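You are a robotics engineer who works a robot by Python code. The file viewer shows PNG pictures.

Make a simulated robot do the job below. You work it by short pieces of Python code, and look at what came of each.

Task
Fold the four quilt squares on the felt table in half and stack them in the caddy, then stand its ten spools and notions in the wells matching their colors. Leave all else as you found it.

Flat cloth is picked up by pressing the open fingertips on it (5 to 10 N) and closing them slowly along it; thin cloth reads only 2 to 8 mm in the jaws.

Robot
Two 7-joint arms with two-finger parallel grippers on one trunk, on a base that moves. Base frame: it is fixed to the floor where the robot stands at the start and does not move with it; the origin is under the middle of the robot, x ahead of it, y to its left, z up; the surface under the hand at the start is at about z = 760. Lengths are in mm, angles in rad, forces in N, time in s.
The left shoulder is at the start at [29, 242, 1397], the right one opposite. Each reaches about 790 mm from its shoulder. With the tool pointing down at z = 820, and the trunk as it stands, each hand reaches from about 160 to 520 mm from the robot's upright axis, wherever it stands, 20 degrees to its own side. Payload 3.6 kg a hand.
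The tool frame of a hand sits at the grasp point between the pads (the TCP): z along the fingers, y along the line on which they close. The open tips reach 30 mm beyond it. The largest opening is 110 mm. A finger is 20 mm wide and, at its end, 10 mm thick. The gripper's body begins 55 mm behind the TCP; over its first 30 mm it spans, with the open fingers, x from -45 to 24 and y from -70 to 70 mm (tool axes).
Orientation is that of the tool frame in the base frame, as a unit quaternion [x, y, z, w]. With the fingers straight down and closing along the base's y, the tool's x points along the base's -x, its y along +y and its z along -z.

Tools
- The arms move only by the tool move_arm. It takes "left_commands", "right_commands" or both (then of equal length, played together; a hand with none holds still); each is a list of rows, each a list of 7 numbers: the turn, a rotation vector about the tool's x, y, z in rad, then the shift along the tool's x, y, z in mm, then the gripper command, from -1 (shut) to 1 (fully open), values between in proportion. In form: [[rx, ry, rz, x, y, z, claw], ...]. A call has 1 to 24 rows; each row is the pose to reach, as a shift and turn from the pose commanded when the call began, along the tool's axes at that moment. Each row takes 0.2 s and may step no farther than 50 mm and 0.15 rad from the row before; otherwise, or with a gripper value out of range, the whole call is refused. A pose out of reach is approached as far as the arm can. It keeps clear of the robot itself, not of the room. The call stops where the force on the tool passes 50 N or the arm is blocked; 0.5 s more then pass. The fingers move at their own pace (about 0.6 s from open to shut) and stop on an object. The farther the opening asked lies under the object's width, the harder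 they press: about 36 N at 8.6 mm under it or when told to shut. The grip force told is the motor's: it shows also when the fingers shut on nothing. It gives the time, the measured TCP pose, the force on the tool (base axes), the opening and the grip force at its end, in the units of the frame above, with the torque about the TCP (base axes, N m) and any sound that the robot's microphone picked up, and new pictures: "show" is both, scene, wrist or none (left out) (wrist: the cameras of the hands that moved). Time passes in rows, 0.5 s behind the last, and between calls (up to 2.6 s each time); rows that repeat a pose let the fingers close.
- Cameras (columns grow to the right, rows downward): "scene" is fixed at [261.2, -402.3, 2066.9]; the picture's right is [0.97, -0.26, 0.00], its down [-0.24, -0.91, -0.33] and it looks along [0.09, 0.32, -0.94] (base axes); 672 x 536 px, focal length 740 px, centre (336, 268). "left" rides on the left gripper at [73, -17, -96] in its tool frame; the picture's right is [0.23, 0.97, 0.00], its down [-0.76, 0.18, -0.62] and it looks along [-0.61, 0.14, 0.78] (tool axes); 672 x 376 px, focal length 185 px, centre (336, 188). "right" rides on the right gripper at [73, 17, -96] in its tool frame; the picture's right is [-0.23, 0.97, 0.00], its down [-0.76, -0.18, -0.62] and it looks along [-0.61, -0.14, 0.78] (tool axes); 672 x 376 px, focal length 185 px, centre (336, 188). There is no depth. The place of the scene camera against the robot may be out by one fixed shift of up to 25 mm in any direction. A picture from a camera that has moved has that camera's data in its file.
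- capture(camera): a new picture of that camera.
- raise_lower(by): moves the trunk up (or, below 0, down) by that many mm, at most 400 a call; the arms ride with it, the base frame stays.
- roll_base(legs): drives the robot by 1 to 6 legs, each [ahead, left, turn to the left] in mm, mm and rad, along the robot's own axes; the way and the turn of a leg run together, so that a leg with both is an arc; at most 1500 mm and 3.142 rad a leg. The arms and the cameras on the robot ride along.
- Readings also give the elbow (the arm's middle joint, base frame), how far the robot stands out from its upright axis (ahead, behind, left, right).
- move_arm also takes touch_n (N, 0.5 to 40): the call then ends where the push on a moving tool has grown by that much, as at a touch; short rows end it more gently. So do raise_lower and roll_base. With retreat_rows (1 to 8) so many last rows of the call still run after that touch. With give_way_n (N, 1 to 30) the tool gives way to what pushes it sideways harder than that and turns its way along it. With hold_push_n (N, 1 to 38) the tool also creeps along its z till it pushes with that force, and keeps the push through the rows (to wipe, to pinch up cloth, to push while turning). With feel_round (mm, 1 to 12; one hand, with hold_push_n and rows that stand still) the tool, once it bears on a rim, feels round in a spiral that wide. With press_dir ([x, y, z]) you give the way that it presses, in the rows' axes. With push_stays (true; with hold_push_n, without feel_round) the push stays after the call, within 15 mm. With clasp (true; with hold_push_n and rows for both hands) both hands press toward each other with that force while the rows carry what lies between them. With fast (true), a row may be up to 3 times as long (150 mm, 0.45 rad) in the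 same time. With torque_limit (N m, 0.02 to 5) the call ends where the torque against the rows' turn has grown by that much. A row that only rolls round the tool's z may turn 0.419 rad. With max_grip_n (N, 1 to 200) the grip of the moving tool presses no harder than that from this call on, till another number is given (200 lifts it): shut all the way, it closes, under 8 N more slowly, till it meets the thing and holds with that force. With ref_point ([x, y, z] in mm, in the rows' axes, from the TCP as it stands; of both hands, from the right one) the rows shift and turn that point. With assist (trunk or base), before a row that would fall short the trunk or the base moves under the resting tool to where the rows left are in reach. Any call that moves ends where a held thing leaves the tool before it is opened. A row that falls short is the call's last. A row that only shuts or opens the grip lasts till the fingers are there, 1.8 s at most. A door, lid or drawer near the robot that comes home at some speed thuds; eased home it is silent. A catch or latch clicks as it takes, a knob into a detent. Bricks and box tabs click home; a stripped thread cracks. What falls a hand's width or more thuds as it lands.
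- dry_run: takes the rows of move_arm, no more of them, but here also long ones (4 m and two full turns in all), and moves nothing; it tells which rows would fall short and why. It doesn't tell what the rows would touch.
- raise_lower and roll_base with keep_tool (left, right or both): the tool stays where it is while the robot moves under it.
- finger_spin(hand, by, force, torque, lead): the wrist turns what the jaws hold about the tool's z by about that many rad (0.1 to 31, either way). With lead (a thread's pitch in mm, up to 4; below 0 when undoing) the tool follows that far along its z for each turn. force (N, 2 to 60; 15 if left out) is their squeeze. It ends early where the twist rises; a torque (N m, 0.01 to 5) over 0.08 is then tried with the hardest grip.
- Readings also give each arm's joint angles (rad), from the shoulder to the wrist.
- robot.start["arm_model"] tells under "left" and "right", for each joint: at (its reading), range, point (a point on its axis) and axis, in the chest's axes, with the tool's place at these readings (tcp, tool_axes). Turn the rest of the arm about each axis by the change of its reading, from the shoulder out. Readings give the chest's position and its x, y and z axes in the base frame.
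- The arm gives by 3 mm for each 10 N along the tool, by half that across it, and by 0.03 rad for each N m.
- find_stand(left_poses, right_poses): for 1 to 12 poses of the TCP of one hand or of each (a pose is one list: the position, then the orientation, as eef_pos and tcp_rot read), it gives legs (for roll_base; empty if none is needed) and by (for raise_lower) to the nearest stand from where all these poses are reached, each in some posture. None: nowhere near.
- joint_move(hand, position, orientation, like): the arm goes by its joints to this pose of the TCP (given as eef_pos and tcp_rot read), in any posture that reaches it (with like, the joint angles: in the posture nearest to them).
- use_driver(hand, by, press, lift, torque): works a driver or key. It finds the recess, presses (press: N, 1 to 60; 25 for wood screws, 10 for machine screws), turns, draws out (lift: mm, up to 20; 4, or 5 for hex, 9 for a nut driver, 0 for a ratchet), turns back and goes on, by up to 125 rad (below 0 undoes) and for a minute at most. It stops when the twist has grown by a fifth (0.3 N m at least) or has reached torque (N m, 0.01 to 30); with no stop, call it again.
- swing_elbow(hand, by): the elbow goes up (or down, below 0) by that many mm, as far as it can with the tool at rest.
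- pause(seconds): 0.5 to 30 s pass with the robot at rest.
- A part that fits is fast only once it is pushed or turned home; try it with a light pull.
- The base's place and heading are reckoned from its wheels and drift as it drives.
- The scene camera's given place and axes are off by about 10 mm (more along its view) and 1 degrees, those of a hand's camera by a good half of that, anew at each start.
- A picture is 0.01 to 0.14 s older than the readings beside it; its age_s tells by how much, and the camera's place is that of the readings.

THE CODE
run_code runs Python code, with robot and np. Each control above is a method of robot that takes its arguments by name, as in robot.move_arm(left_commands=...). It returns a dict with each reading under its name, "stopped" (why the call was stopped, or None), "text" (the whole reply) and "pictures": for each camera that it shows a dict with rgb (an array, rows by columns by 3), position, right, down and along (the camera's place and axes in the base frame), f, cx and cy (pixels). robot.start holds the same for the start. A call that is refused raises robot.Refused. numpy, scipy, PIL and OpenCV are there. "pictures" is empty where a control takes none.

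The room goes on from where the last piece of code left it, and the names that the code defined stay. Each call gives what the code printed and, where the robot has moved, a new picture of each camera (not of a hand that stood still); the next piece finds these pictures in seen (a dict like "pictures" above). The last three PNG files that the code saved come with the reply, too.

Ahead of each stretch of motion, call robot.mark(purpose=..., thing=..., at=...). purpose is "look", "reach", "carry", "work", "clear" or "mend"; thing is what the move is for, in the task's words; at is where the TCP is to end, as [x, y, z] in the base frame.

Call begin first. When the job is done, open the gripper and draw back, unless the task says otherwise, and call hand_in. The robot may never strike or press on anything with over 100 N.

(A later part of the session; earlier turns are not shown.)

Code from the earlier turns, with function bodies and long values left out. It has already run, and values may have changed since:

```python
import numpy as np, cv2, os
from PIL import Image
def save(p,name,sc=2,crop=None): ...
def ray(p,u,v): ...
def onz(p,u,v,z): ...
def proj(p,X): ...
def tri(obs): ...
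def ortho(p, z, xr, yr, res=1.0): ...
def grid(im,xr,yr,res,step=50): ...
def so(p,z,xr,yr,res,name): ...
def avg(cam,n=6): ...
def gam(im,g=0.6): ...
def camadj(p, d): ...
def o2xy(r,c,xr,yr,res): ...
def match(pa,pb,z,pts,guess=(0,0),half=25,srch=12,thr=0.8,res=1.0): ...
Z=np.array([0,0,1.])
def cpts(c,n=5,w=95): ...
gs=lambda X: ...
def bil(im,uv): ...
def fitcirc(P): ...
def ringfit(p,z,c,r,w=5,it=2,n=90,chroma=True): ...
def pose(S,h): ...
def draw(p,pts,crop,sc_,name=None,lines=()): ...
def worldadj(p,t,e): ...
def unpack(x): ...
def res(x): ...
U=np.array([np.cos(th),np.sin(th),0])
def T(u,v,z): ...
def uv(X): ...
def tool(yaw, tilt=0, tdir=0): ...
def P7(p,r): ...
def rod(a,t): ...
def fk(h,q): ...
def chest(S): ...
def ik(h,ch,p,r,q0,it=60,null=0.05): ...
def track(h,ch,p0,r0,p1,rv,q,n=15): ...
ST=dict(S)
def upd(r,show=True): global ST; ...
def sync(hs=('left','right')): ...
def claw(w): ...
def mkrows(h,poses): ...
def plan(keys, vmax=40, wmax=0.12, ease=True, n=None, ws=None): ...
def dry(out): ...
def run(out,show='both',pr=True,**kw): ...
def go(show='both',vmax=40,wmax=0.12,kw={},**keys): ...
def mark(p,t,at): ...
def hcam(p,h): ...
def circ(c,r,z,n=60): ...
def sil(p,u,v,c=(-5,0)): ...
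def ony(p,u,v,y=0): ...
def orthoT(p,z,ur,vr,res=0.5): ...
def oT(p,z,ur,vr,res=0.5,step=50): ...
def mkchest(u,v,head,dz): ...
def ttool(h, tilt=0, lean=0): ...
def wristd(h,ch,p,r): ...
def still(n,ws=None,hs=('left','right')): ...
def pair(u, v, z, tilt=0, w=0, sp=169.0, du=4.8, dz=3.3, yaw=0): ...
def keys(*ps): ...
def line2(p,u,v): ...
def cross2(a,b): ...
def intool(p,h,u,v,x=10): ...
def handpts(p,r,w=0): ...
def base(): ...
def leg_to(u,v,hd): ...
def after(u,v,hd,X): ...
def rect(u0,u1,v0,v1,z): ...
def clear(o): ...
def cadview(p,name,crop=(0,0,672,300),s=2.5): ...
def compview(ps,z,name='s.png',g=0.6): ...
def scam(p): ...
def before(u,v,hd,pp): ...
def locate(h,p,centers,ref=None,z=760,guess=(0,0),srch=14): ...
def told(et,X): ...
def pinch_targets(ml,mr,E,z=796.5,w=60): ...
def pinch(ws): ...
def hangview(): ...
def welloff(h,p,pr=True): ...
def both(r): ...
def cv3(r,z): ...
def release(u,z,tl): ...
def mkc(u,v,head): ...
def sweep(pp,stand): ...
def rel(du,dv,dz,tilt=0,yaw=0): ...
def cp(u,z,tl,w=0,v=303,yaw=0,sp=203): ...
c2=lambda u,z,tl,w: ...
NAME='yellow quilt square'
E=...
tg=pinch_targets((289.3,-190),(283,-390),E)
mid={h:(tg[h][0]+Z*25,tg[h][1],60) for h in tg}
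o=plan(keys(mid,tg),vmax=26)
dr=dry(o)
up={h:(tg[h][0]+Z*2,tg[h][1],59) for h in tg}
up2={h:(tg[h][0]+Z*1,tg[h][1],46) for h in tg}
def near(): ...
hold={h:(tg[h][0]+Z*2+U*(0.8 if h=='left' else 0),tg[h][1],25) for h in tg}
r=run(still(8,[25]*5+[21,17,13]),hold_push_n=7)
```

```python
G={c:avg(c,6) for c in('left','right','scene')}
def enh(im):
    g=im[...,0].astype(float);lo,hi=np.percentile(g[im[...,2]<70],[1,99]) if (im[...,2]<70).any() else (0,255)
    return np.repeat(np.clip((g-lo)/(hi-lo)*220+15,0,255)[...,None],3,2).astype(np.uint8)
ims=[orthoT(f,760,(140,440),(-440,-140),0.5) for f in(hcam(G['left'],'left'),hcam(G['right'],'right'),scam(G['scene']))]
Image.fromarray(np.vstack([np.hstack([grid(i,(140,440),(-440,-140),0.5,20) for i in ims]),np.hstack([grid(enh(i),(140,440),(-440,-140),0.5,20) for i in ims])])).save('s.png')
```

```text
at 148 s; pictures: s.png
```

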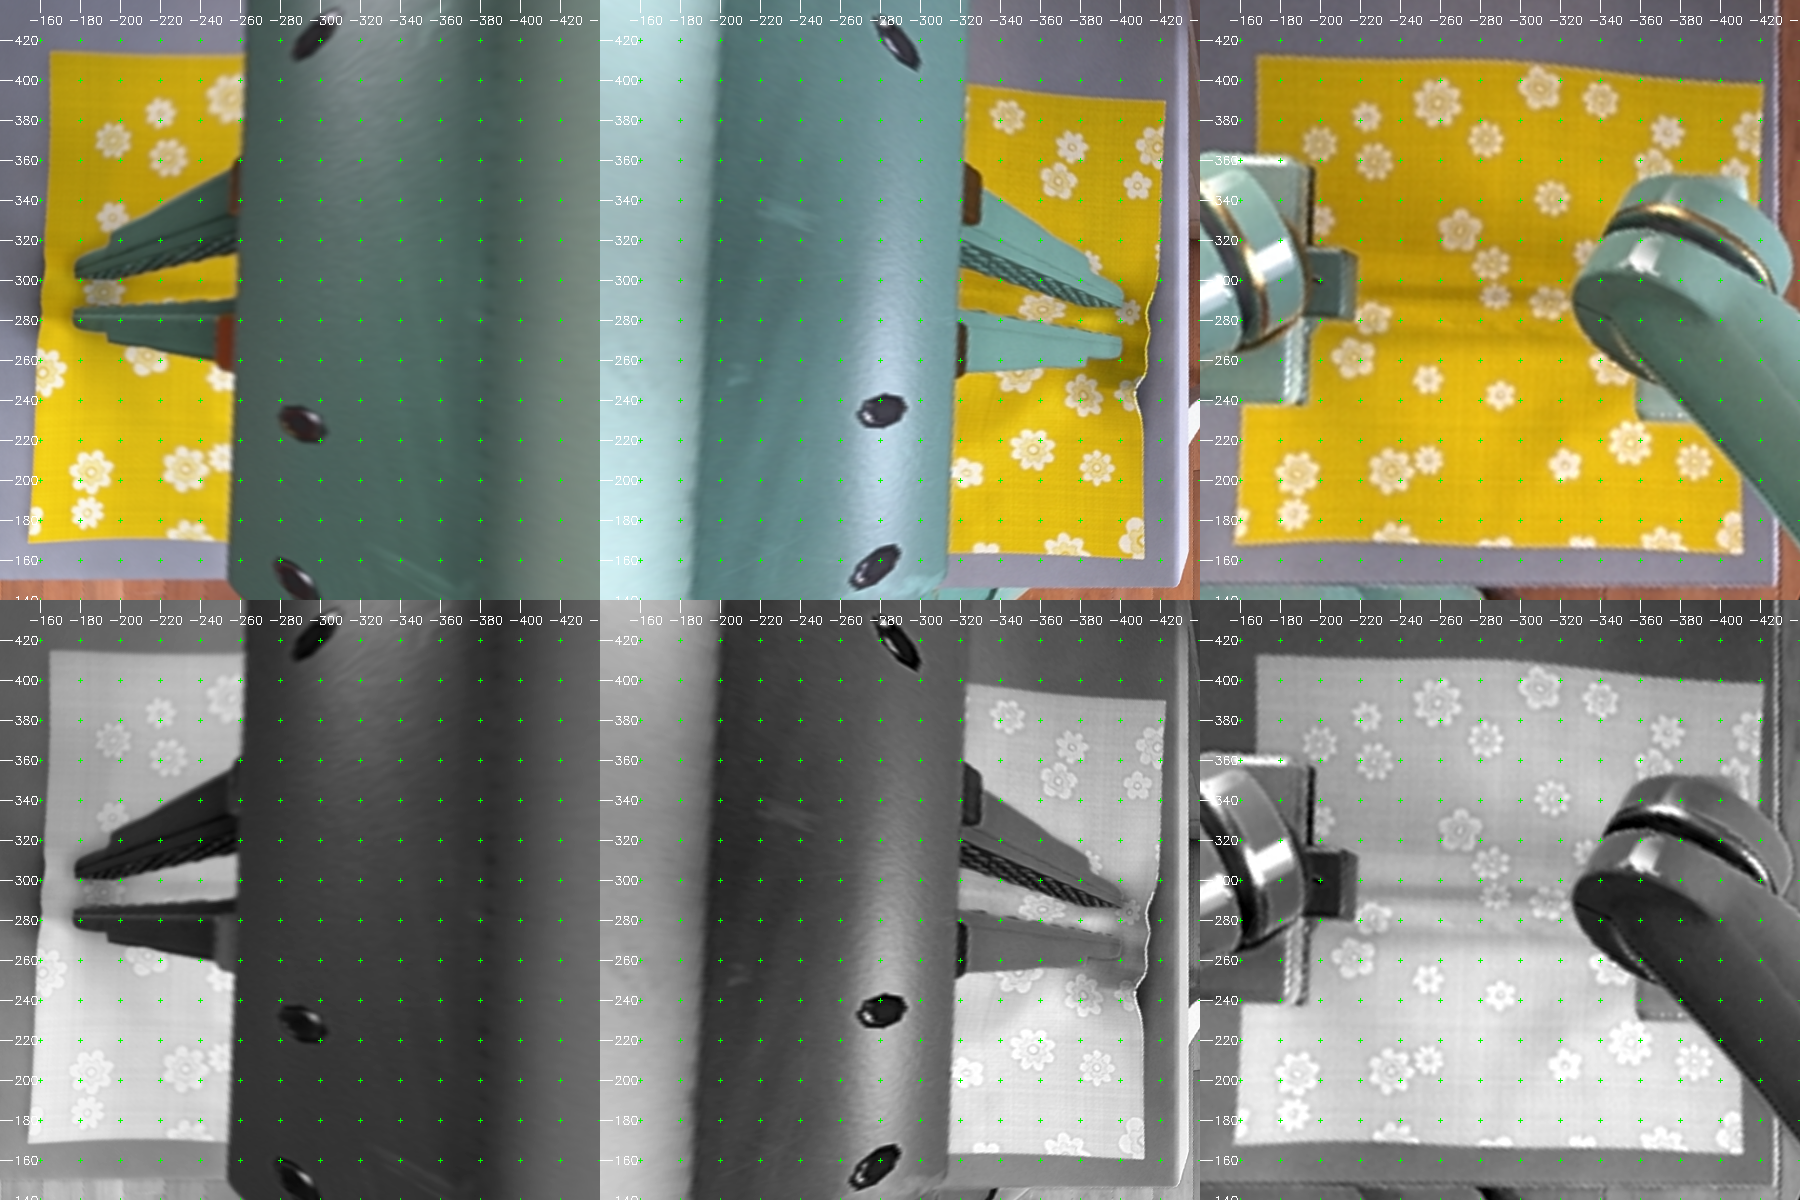

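```python
def at(du,dz,w): return {h:(tg[h][0]+Z*dz+U*(du+(0.8 if h=='left' else -1.5)),tg[h][1],w) for h in tg}
mark('mend',NAME,at(-13,-4,0)['left'][0])
run(keys(at(0,6,13),at(-7,7,30),at(-13,5,42),at(-13,1,42)),show='none',pr=False)
r=run(still(9,[42]*5+[37,32,27,22]),hold_push_n=8);near()
def yv():
    G={c:avg(c,4) for c in('left','right','scene')}
    ims=[orthoT(f,760,(140,440),(-440,-140),0.5) for f in(hcam(G['left'],'left'),hcam(G['right'],'right'),scam(G['scene']))]
    Image.fromarray(np.hstack([grid(gam(i,1.5),(140,440),(-440,-140),0.5,20) for i in ims])).save('s.png')
yv()
```

```text
t 151.5 stopped: None | base [2.0, 12.2, -0.179] chest [58.0, 3.1, 1173.5] pitch 0.160
  left uvz [ 278.01 -186.15  792.2 ] F [0.2, -0.2, 9.5] w 21.8 2.2 elb [ 400.16   67.61 1049.1 ] q [ 1.35 -0.12 -1.83  1.59  1.67 -1.65  1.01]
  right uvz [ 266.42 -389.11  790.  ] F [0.5, -0.8, 8.2] w 21.8 0.8 elb [  47.11 -540.47 1090.  ] q [ 1.22  1.12 -1.63  2.05  1.54 -1.46 -0.43]
   ["left joints allow a turn about the tool's z of: [4.014, -1.92]", "right joints allow a turn about the tool's z of: [3.316, -2.443]"] [440.0, 290.0, 300.0, 580.0]
at 152 s; pictures: scene, right, left, l.png, s.png
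```

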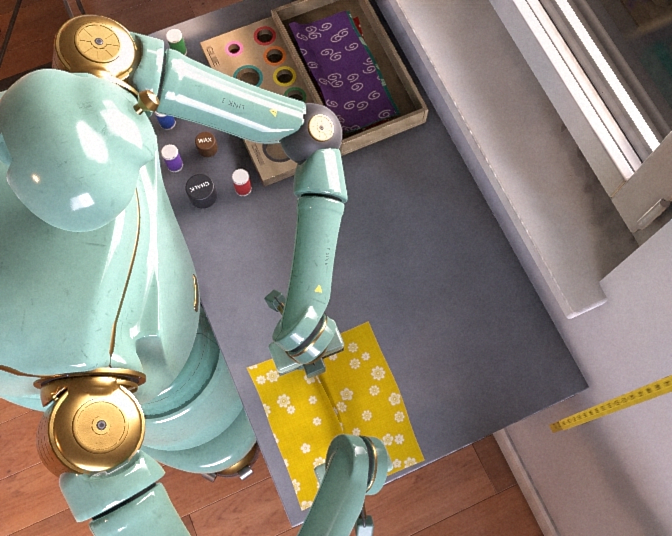

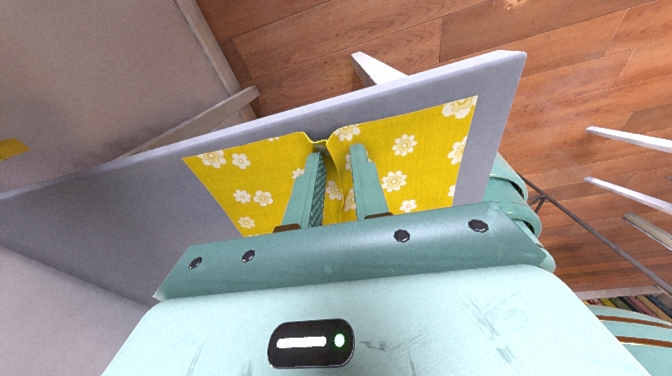

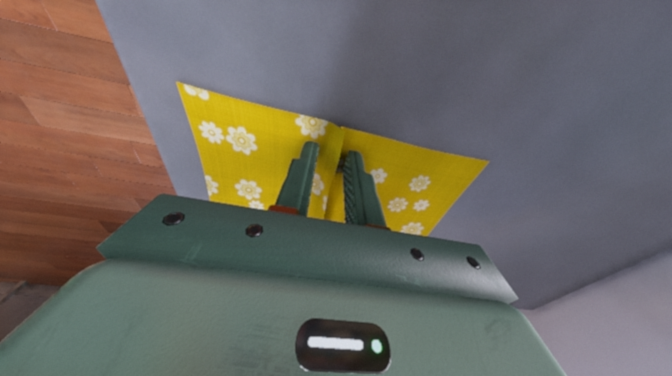

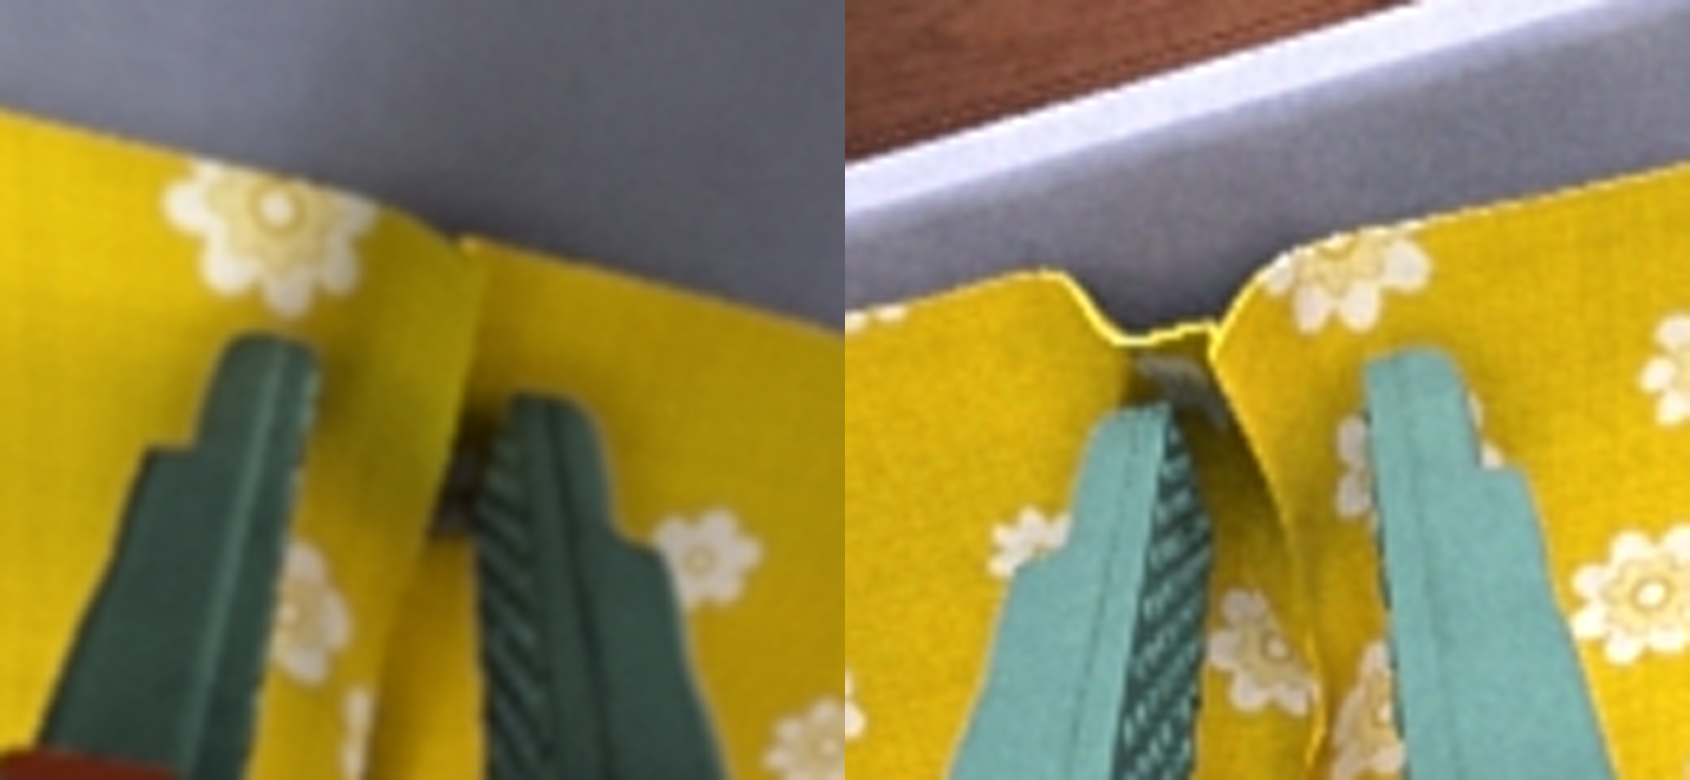

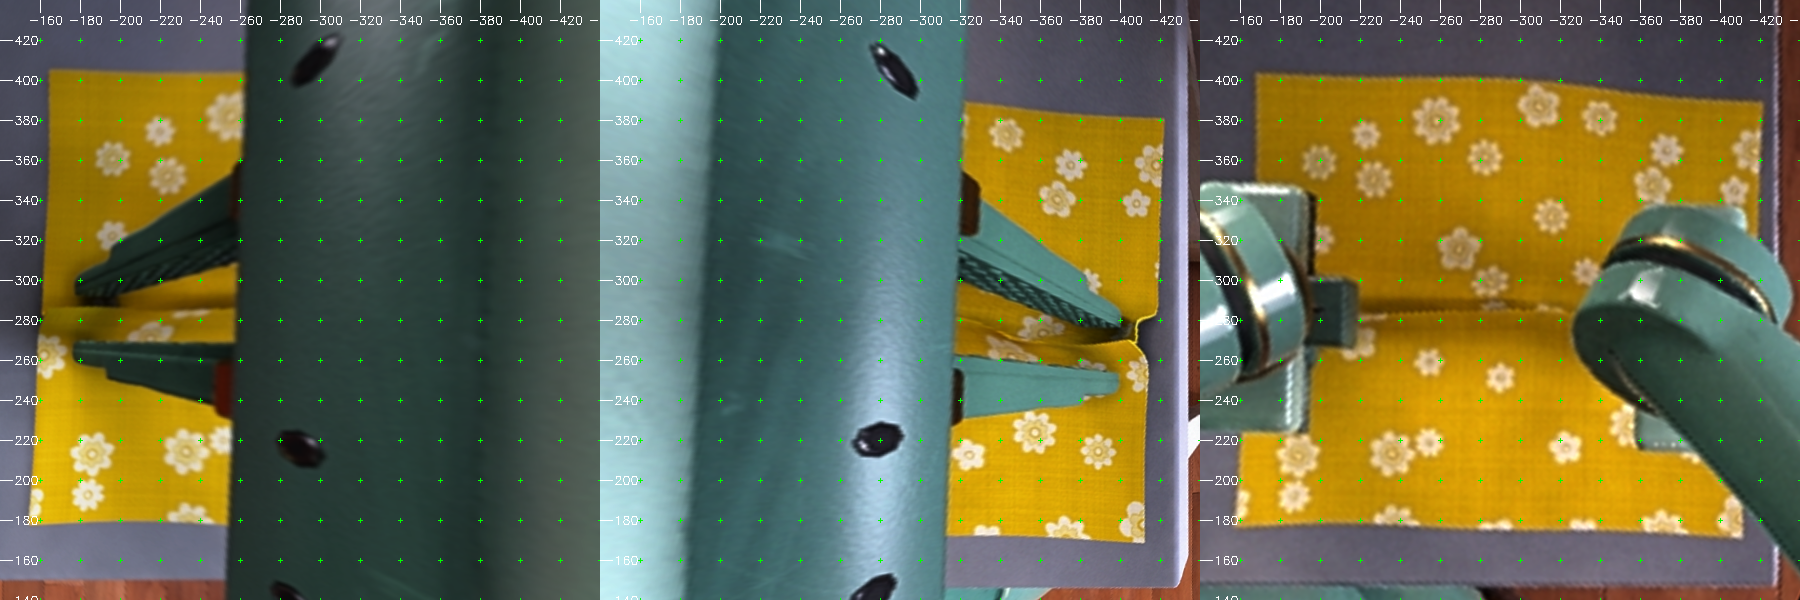

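```python
mark('mend',NAME,at(0,1,0)['left'][0])
r=run(keys(at(-13,6,22),at(-9,9,40),at(0,8,64),at(0,2,64)));near();yv()
```

```text
t 152.8 stopped: None | base [2.0, 12.3, -0.179] chest [58.9, 2.8, 1173.4] pitch 0.161
  left uvz [ 291.99 -185.97  795.3 ] F [0.1, 0.0, 0.2] w 63.9 0.1 elb [ 404.63   71.9  1051.9 ] q [ 1.36 -0.1  -1.82  1.58  1.69 -1.65  0.99]
  right uvz [ 278.47 -390.98  792.6 ] F [0.0, 0.0, 0.2] w 63.9 0.0 elb [  53.35 -539.26 1089.  ] q [ 1.23  1.1  -1.62  2.02  1.57 -1.47 -0.44]
   ["left joints allow a turn about the tool's z of: [4.014, -2.094]", "right joints allow a turn about the tool's z of: [3.316, -2.443]"] [450.0, 290.0, 300.0, 570.0]
at 153 s; pictures: scene, right, left, l.png, s.png
```

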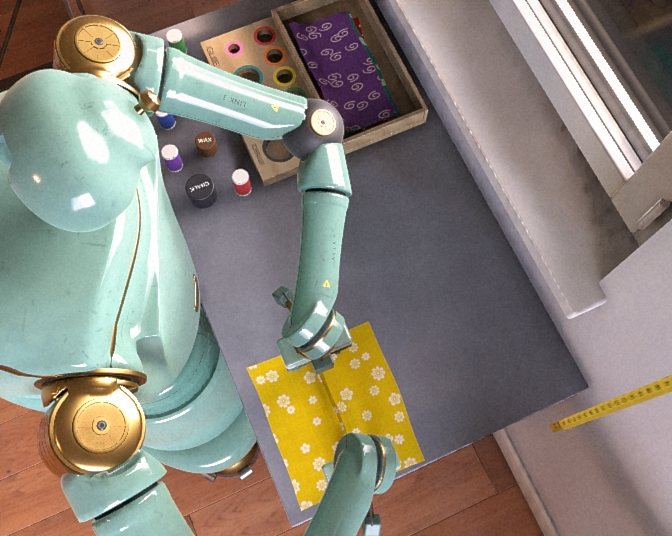

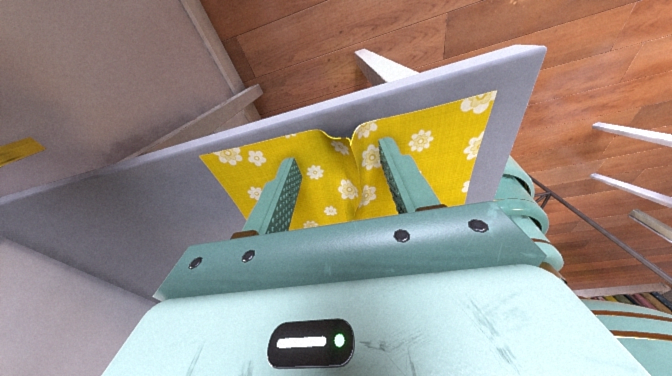

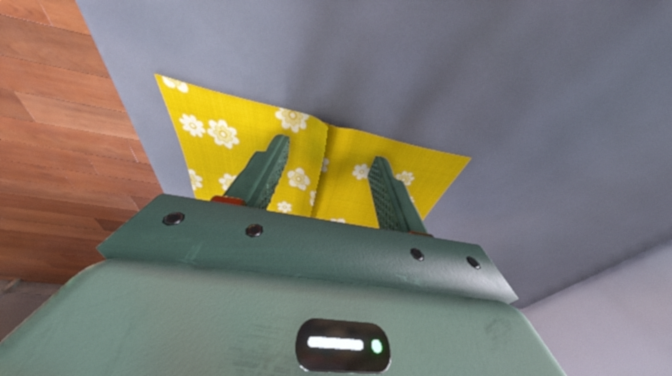

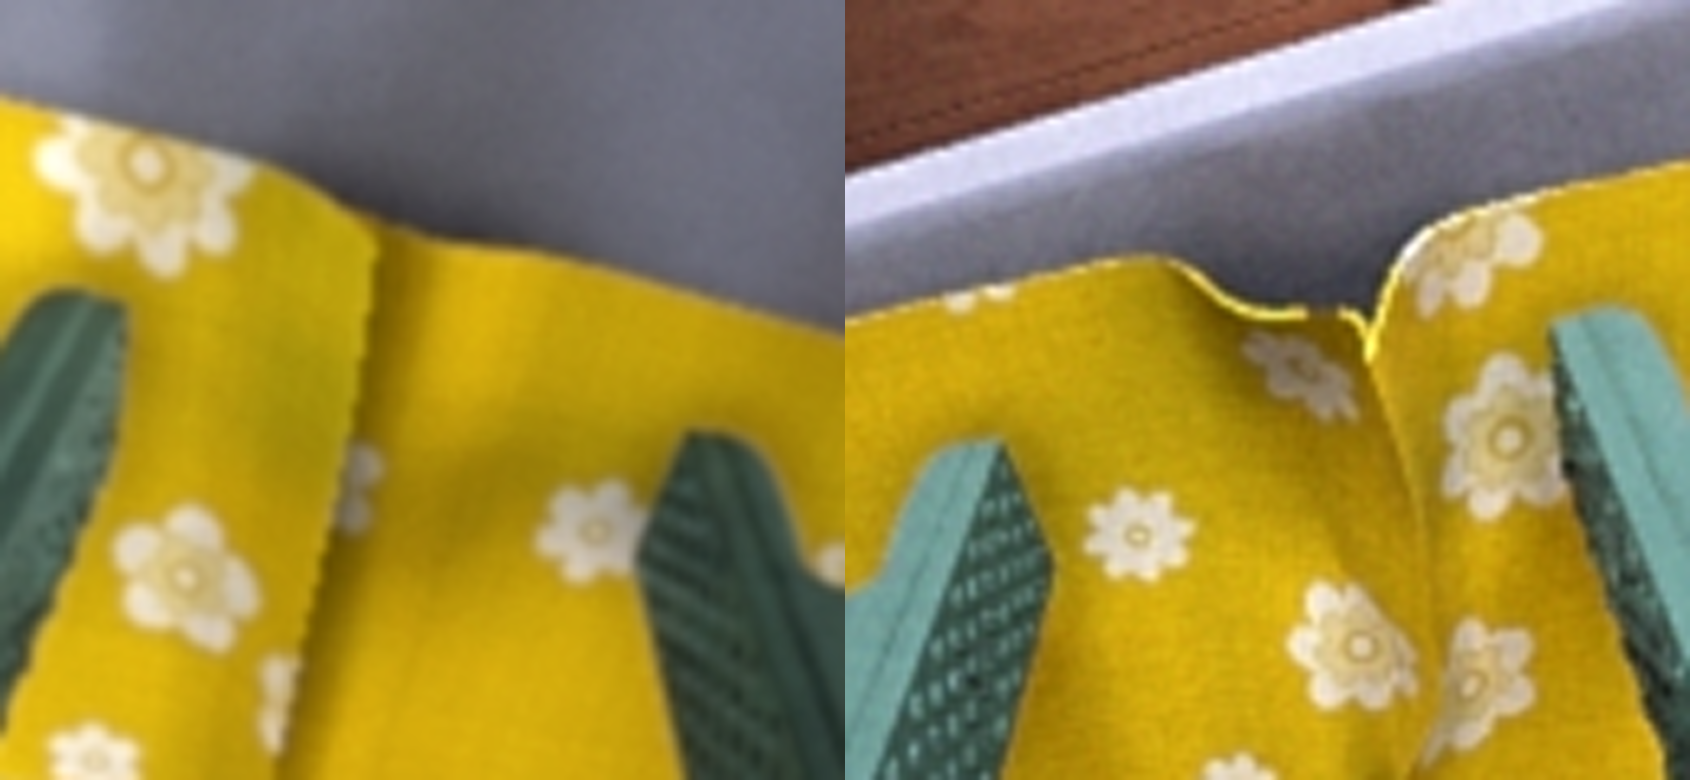

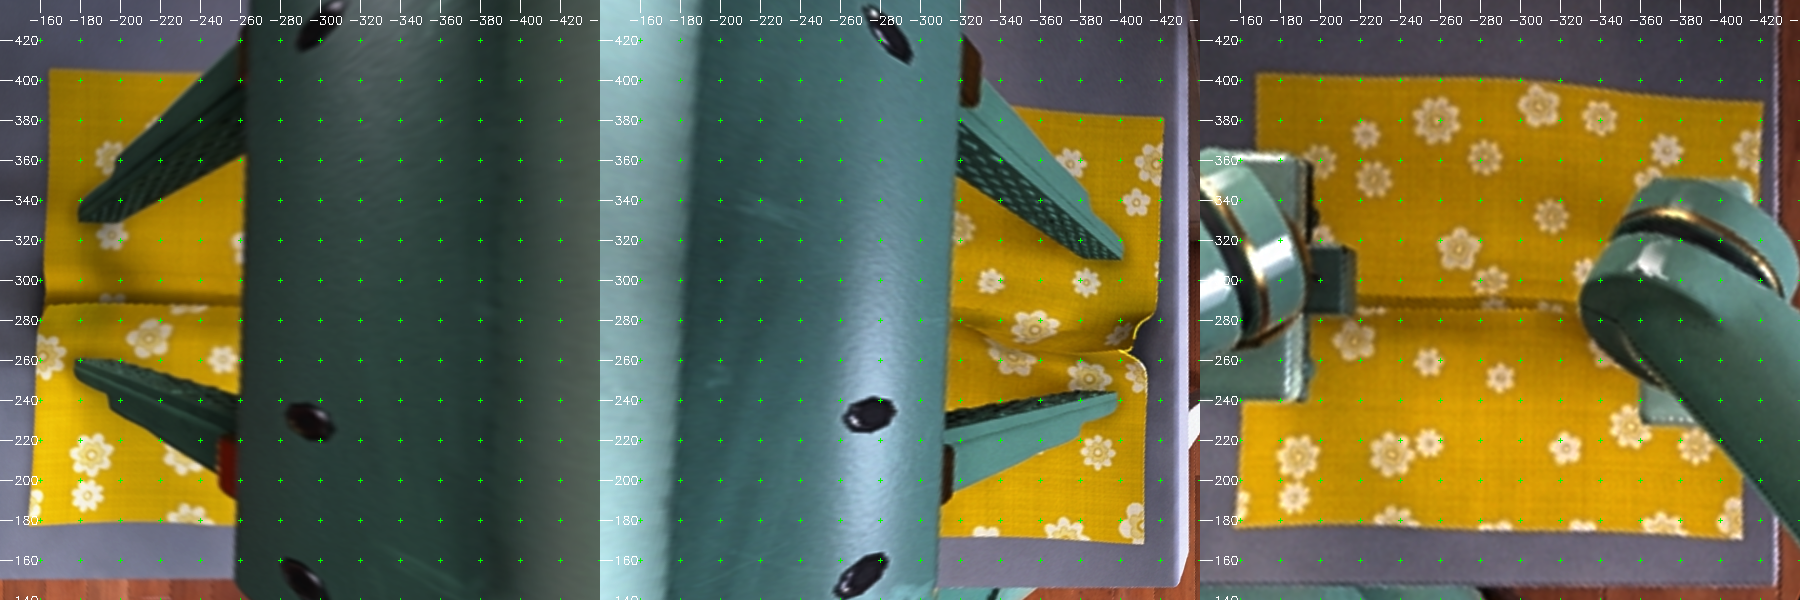

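```python
mark('work',NAME,at(0,-4,0)['left'][0])
r=run(still(10,[64]*5+[57,50,43,36,30]),hold_push_n=7);near()
```

```text
t 155.2 stopped: None | base [2.0, 12.3, -0.179] chest [58.1, 3.1, 1173.5] pitch 0.160
  left uvz [ 292.07 -186.09  792.2 ] F [0.0, -1.4, 5.6] w 29.2 1.5 elb [ 403.72   73.25 1049.  ] q [ 1.35 -0.09 -1.82  1.57  1.67 -1.64  0.97]
  right uvz [ 278.93 -389.94  790.1 ] F [-1.4, -0.5, 6.9] w 29.2 0.9 elb [  55.61 -537.68 1087.  ] q [ 1.22  1.1  -1.62  2.02  1.56 -1.46 -0.44]
   ["left joints allow a turn about the tool's z of: [3.84, -2.094]", "right joints allow a turn about the tool's z of: [3.316, -2.443]"] [450.0, 290.0, 300.0, 570.0]
at 155 s; pictures: scene, right, left, l.png
```

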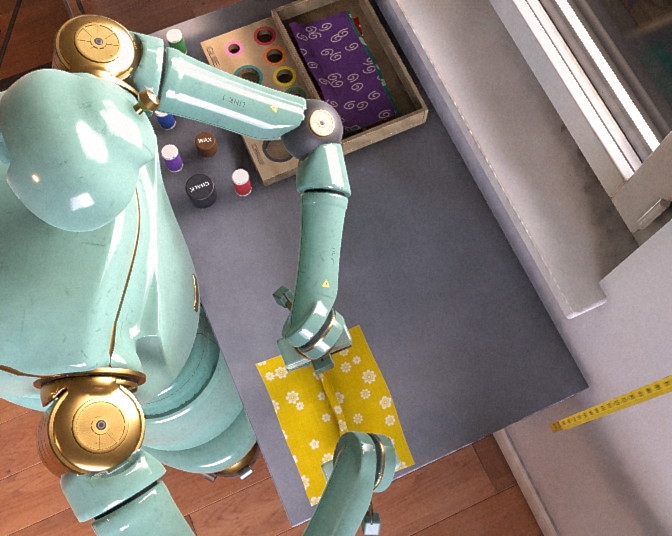

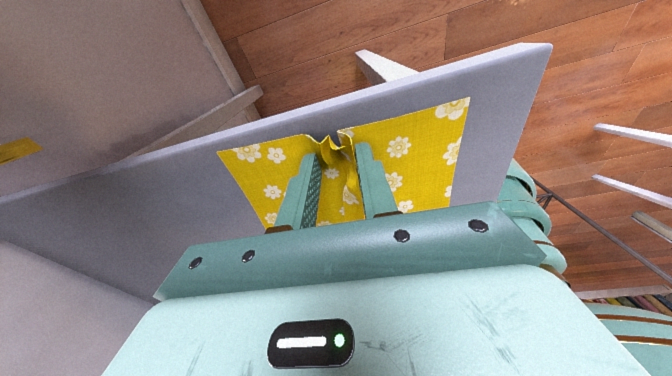

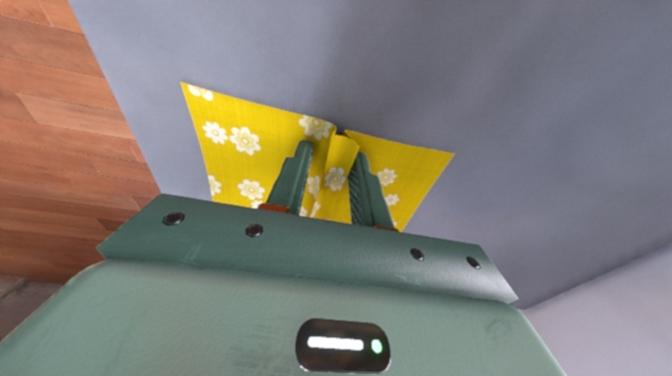

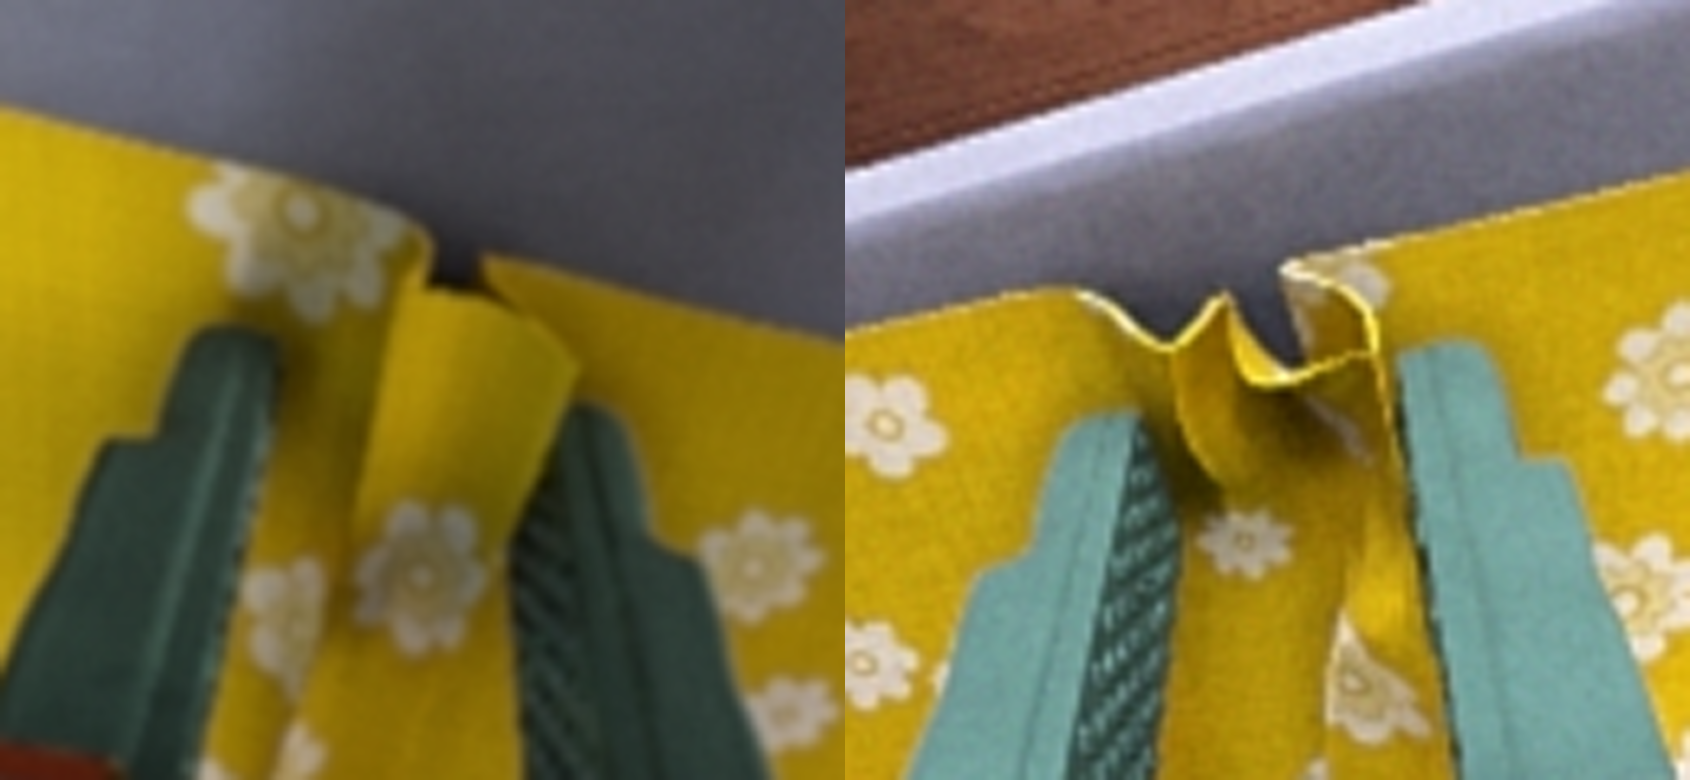

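```python
mark('mend',NAME,ST['left_eef_pos'])
r=run(still(9,[40,52,64,76,86,94,101,108,108]),hold_push_n=7);near();yv()
```

```text
t 157.6 stopped: None | base [2.0, 12.3, -0.179] chest [58.4, 3.4, 1173.5] pitch 0.160
  left uvz [ 292.4  -185.93  792.2 ] F [1.3, -0.2, 5.4] w 107.4 0.0 elb [ 403.72   73.25 1049.  ] q [ 1.35 -0.1  -1.82  1.57  1.68 -1.64  0.97]
  right uvz [ 279.51 -390.13  789.8 ] F [1.1, 0.2, 9.1] w 107.4 0.0 elb [  55.61 -537.68 1087.  ] q [ 1.22  1.09 -1.62  2.01  1.56 -1.47 -0.44]
   ["left joints allow a turn about the tool's z of: [3.84, -2.094]", "right joints allow a turn about the tool's z of: [3.316, -2.443]"] [460.0, 290.0, 300.0, 570.0]
at 158 s; pictures: scene, right, left, l.png, s.png
```

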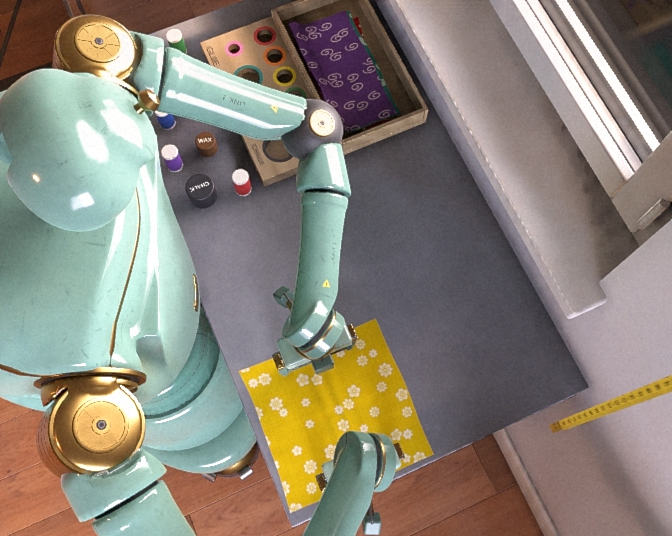

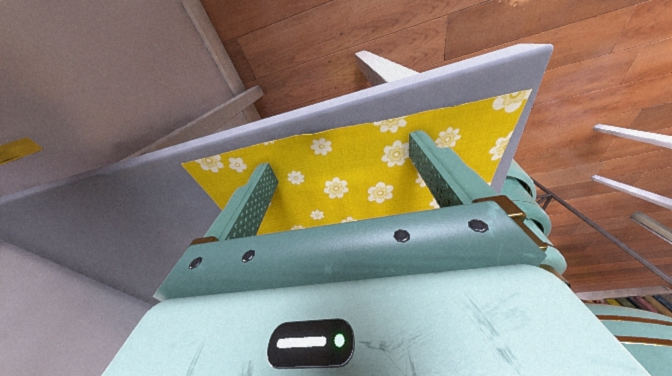

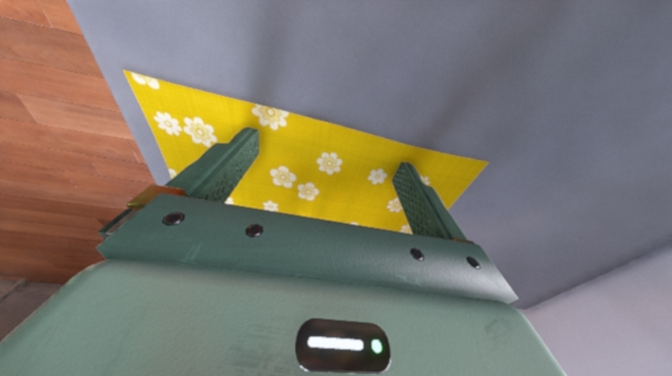

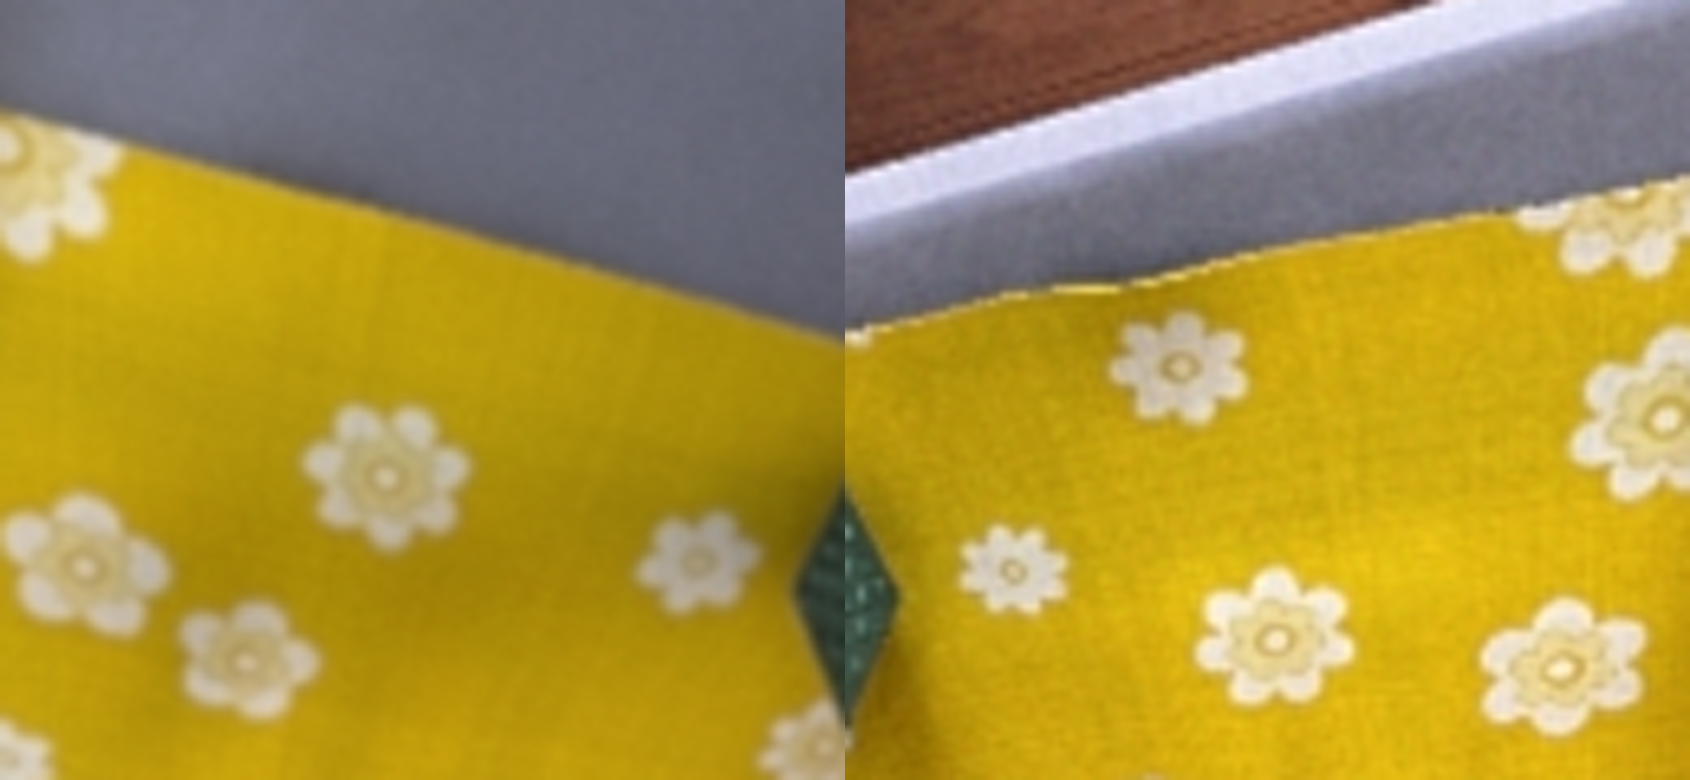

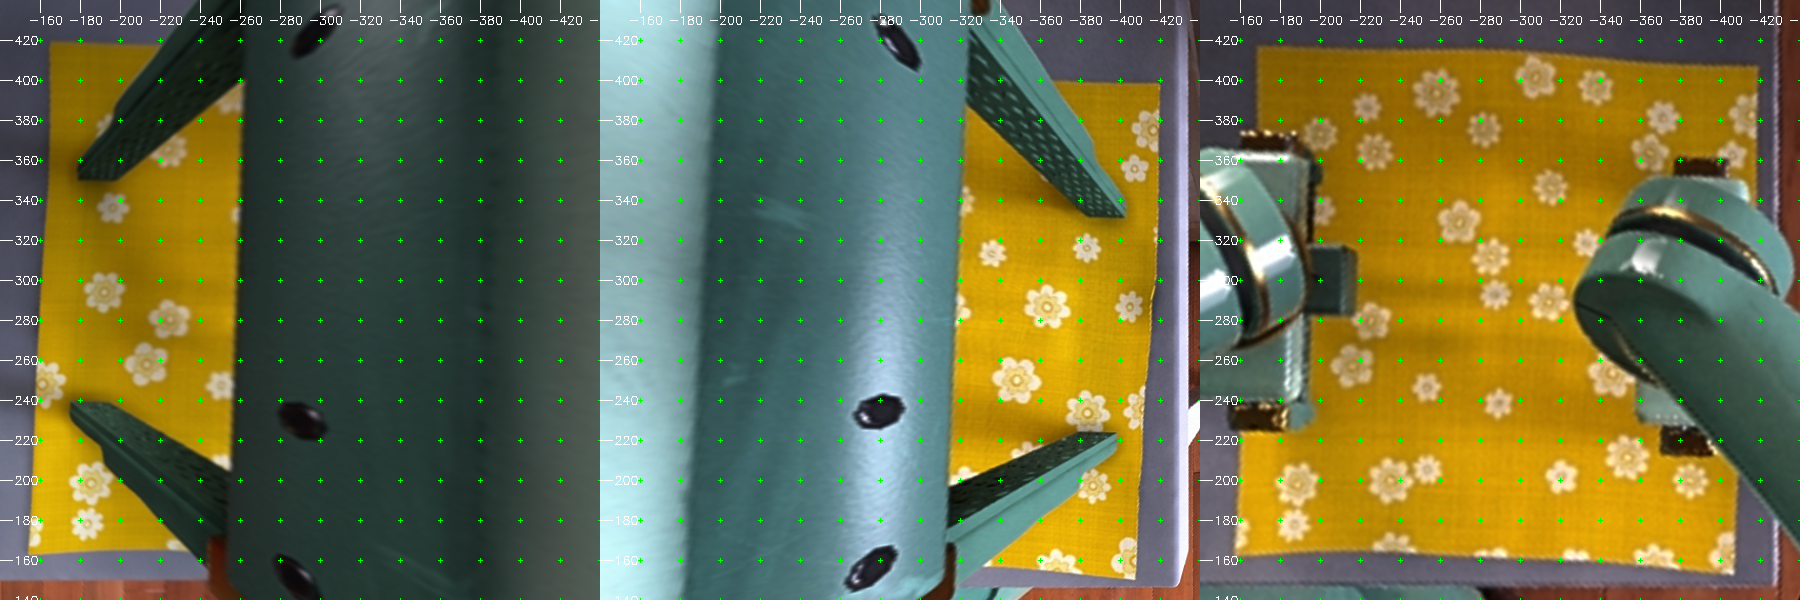

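```python
tg=pinch_targets((289.7,-190.5),(282,-390),E)
def at(du,dz,w): return {h:(tg[h][0]+Z*dz+U*du,tg[h][1],w) for h in tg}
mark('reach',NAME,at(0,-4,0)['left'][0])
run(keys(at(0,6,108),at(0,8,80),at(0,7,52),at(0,4,49),at(0,1,49)),show='none',pr=False)
mark('work',NAME,at(0,-4,0)['left'][0])
r=run(still(15,[49]*5+[45.7,45.7,42.4,42.4,39.1,39.1,35.8,35.8,32.5,29]),hold_push_n=6);near();yv()
```

```text
t 163.4 stopped: None | base [2.0, 12.2, -0.179] chest [58.2, 2.9, 1173.4] pitch 0.160
  left uvz [ 290.56 -186.77  792.1 ] F [-0.2, -0.2, 6.7] w 28.9 0.7 elb [ 402.52   71.3  1049.8 ] q [ 1.35 -0.1  -1.82  1.57  1.68 -1.64  0.96]
  right uvz [ 278.55 -389.78  789.9 ] F [-0.2, -0.1, 3.6] w 29.2 1.2 elb [  54.57 -538.53 1086.8 ] q [ 1.22  1.1  -1.61  2.02  1.56 -1.46 -0.44]
   ["left joints allow a turn about the tool's z of: [3.84, -2.094]", "right joints allow a turn about the tool's z of: [3.316, -2.443]"] [450.0, 290.0, 300.0, 570.0]
at 163 s; pictures: scene, right, left, l.png, s.png
```

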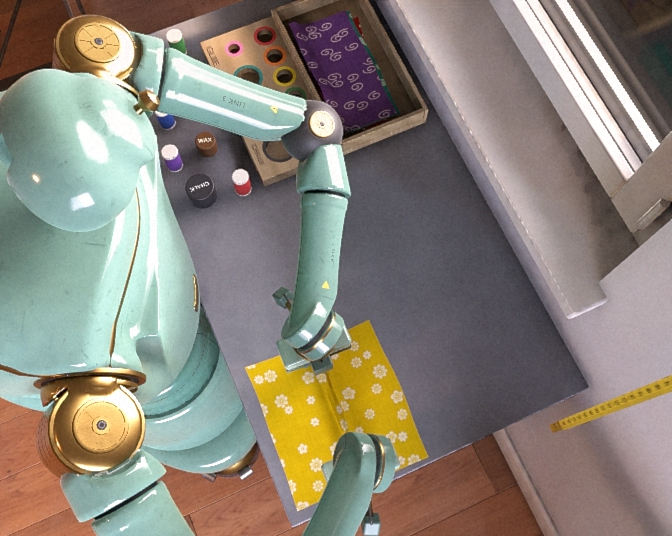

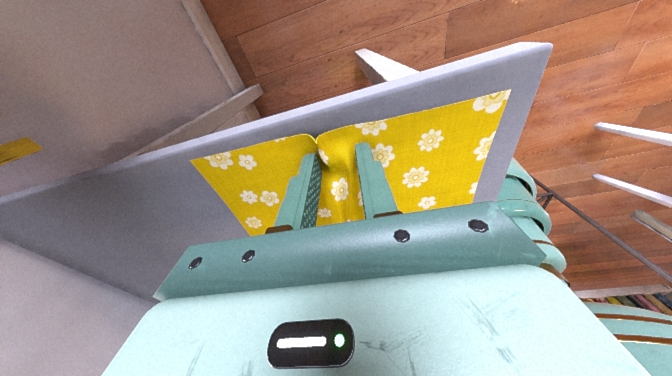

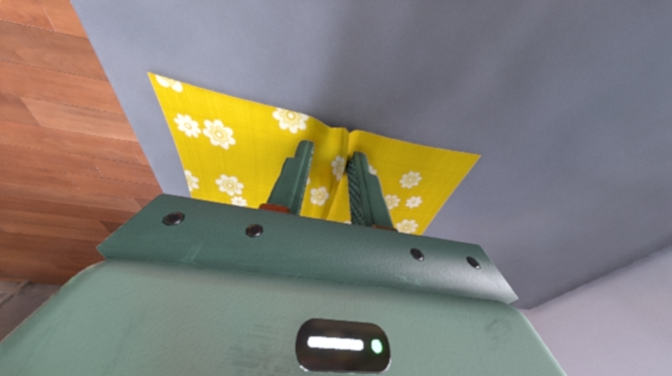

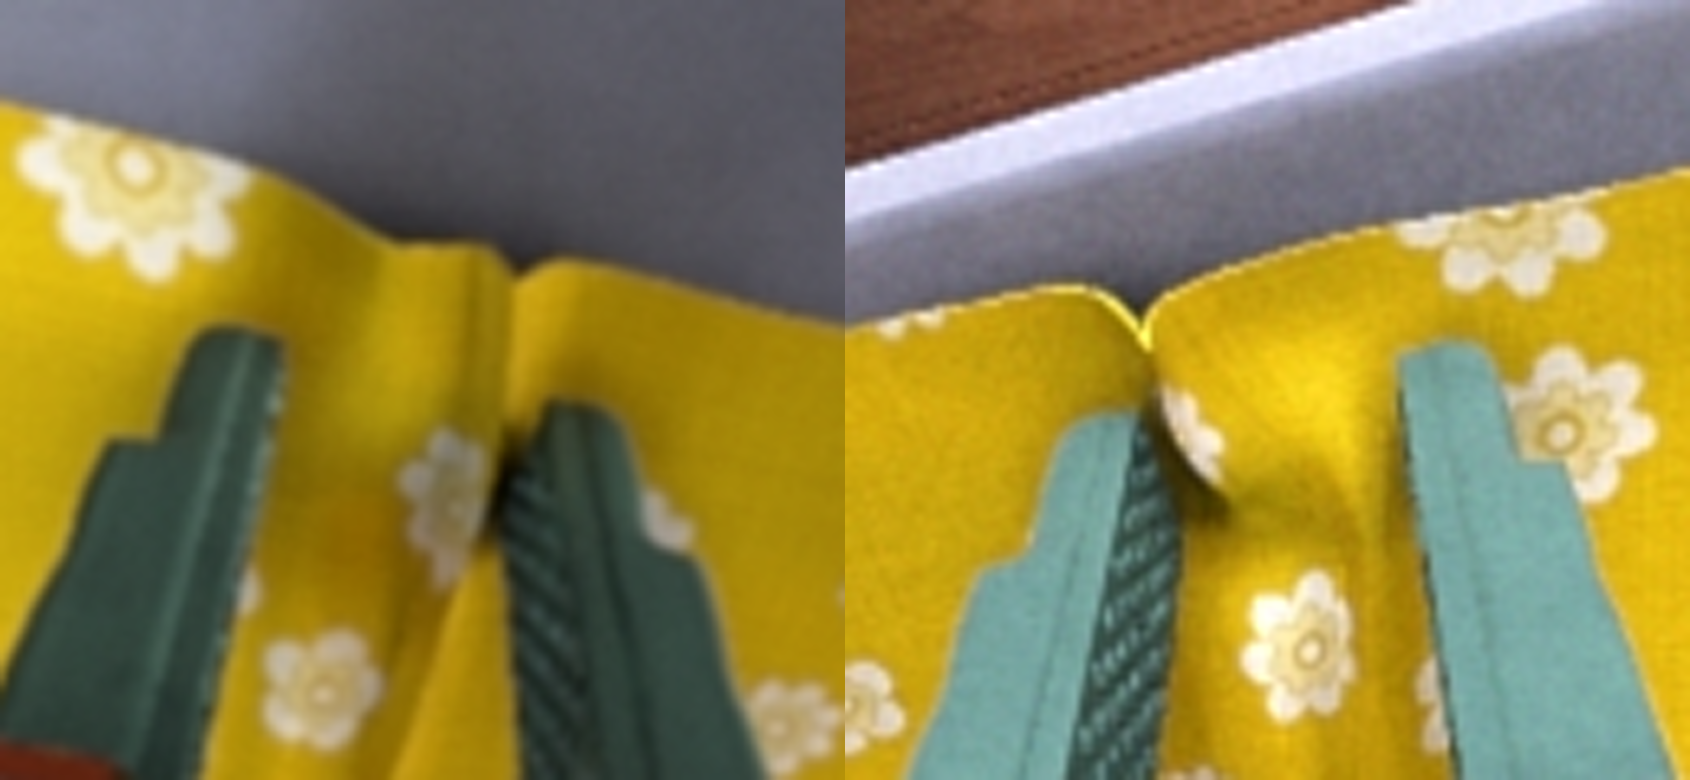

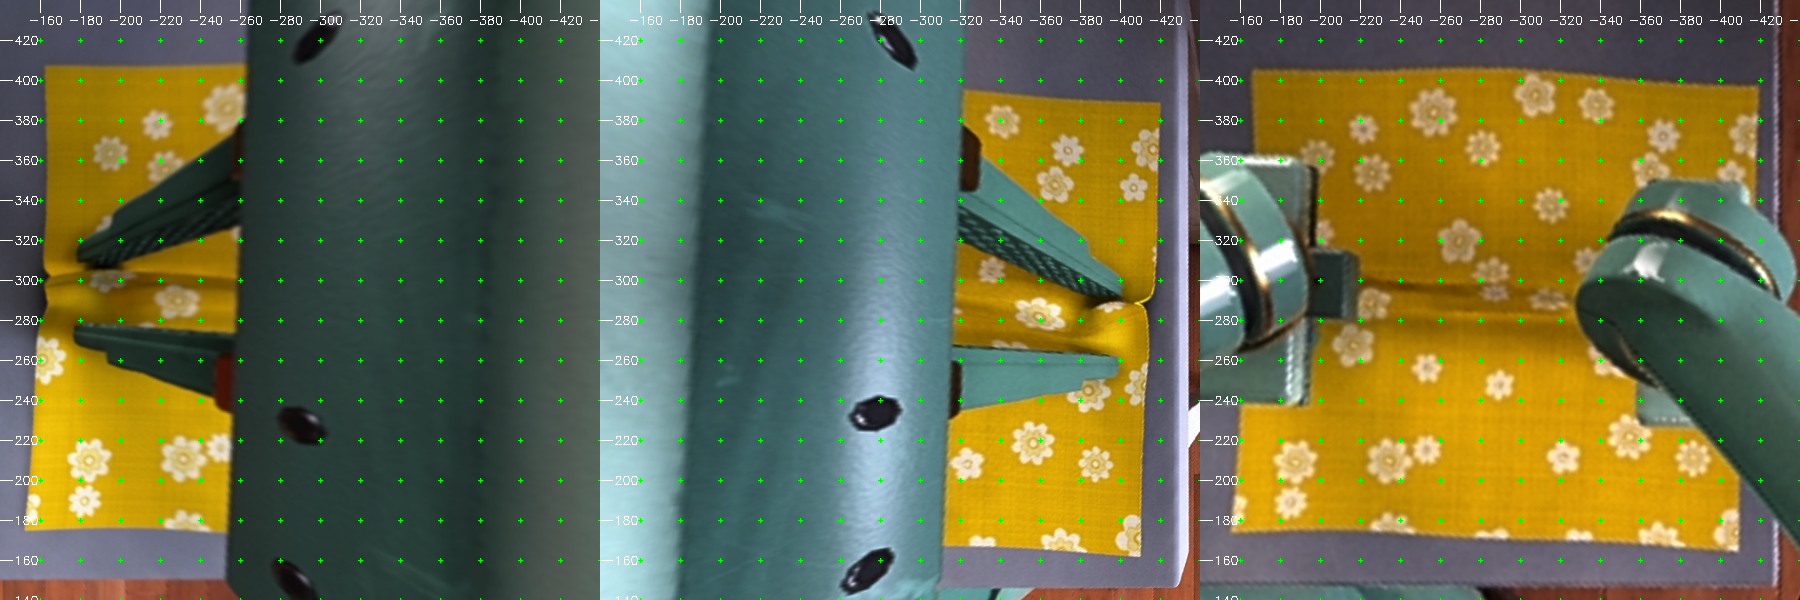

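```python
r=run(still(8,[25,21,17,13,0,0,0,0]),hold_push_n=7);near();yv()
```

```text
t 166.4 stopped: None | base [2.0, 12.2, -0.179] chest [58.1, 2.9, 1173.4] pitch 0.160
  left uvz [ 290.08 -186.6   792.1 ] F [-0.4, -1.4, 5.7] w 2.4 36.1 elb [ 403.43   71.27 1049.9 ] q [ 1.35 -0.1  -1.82  1.57  1.68 -1.64  0.97]
  right uvz [ 278.68 -389.6   789.9 ] F [-0.8, 0.1, 6.7] w 2.4 36.2 elb [  54.57 -538.53 1086.8 ] q [ 1.22  1.1  -1.61  2.02  1.56 -1.46 -0.44]
   ["left joints allow a turn about the tool's z of: [3.84, -2.094]", "right joints allow a turn about the tool's z of: [3.316, -2.443]"] [450.0, 290.0, 300.0, 570.0]
at 166 s; pictures: scene, right, left, l.png, s.png
```

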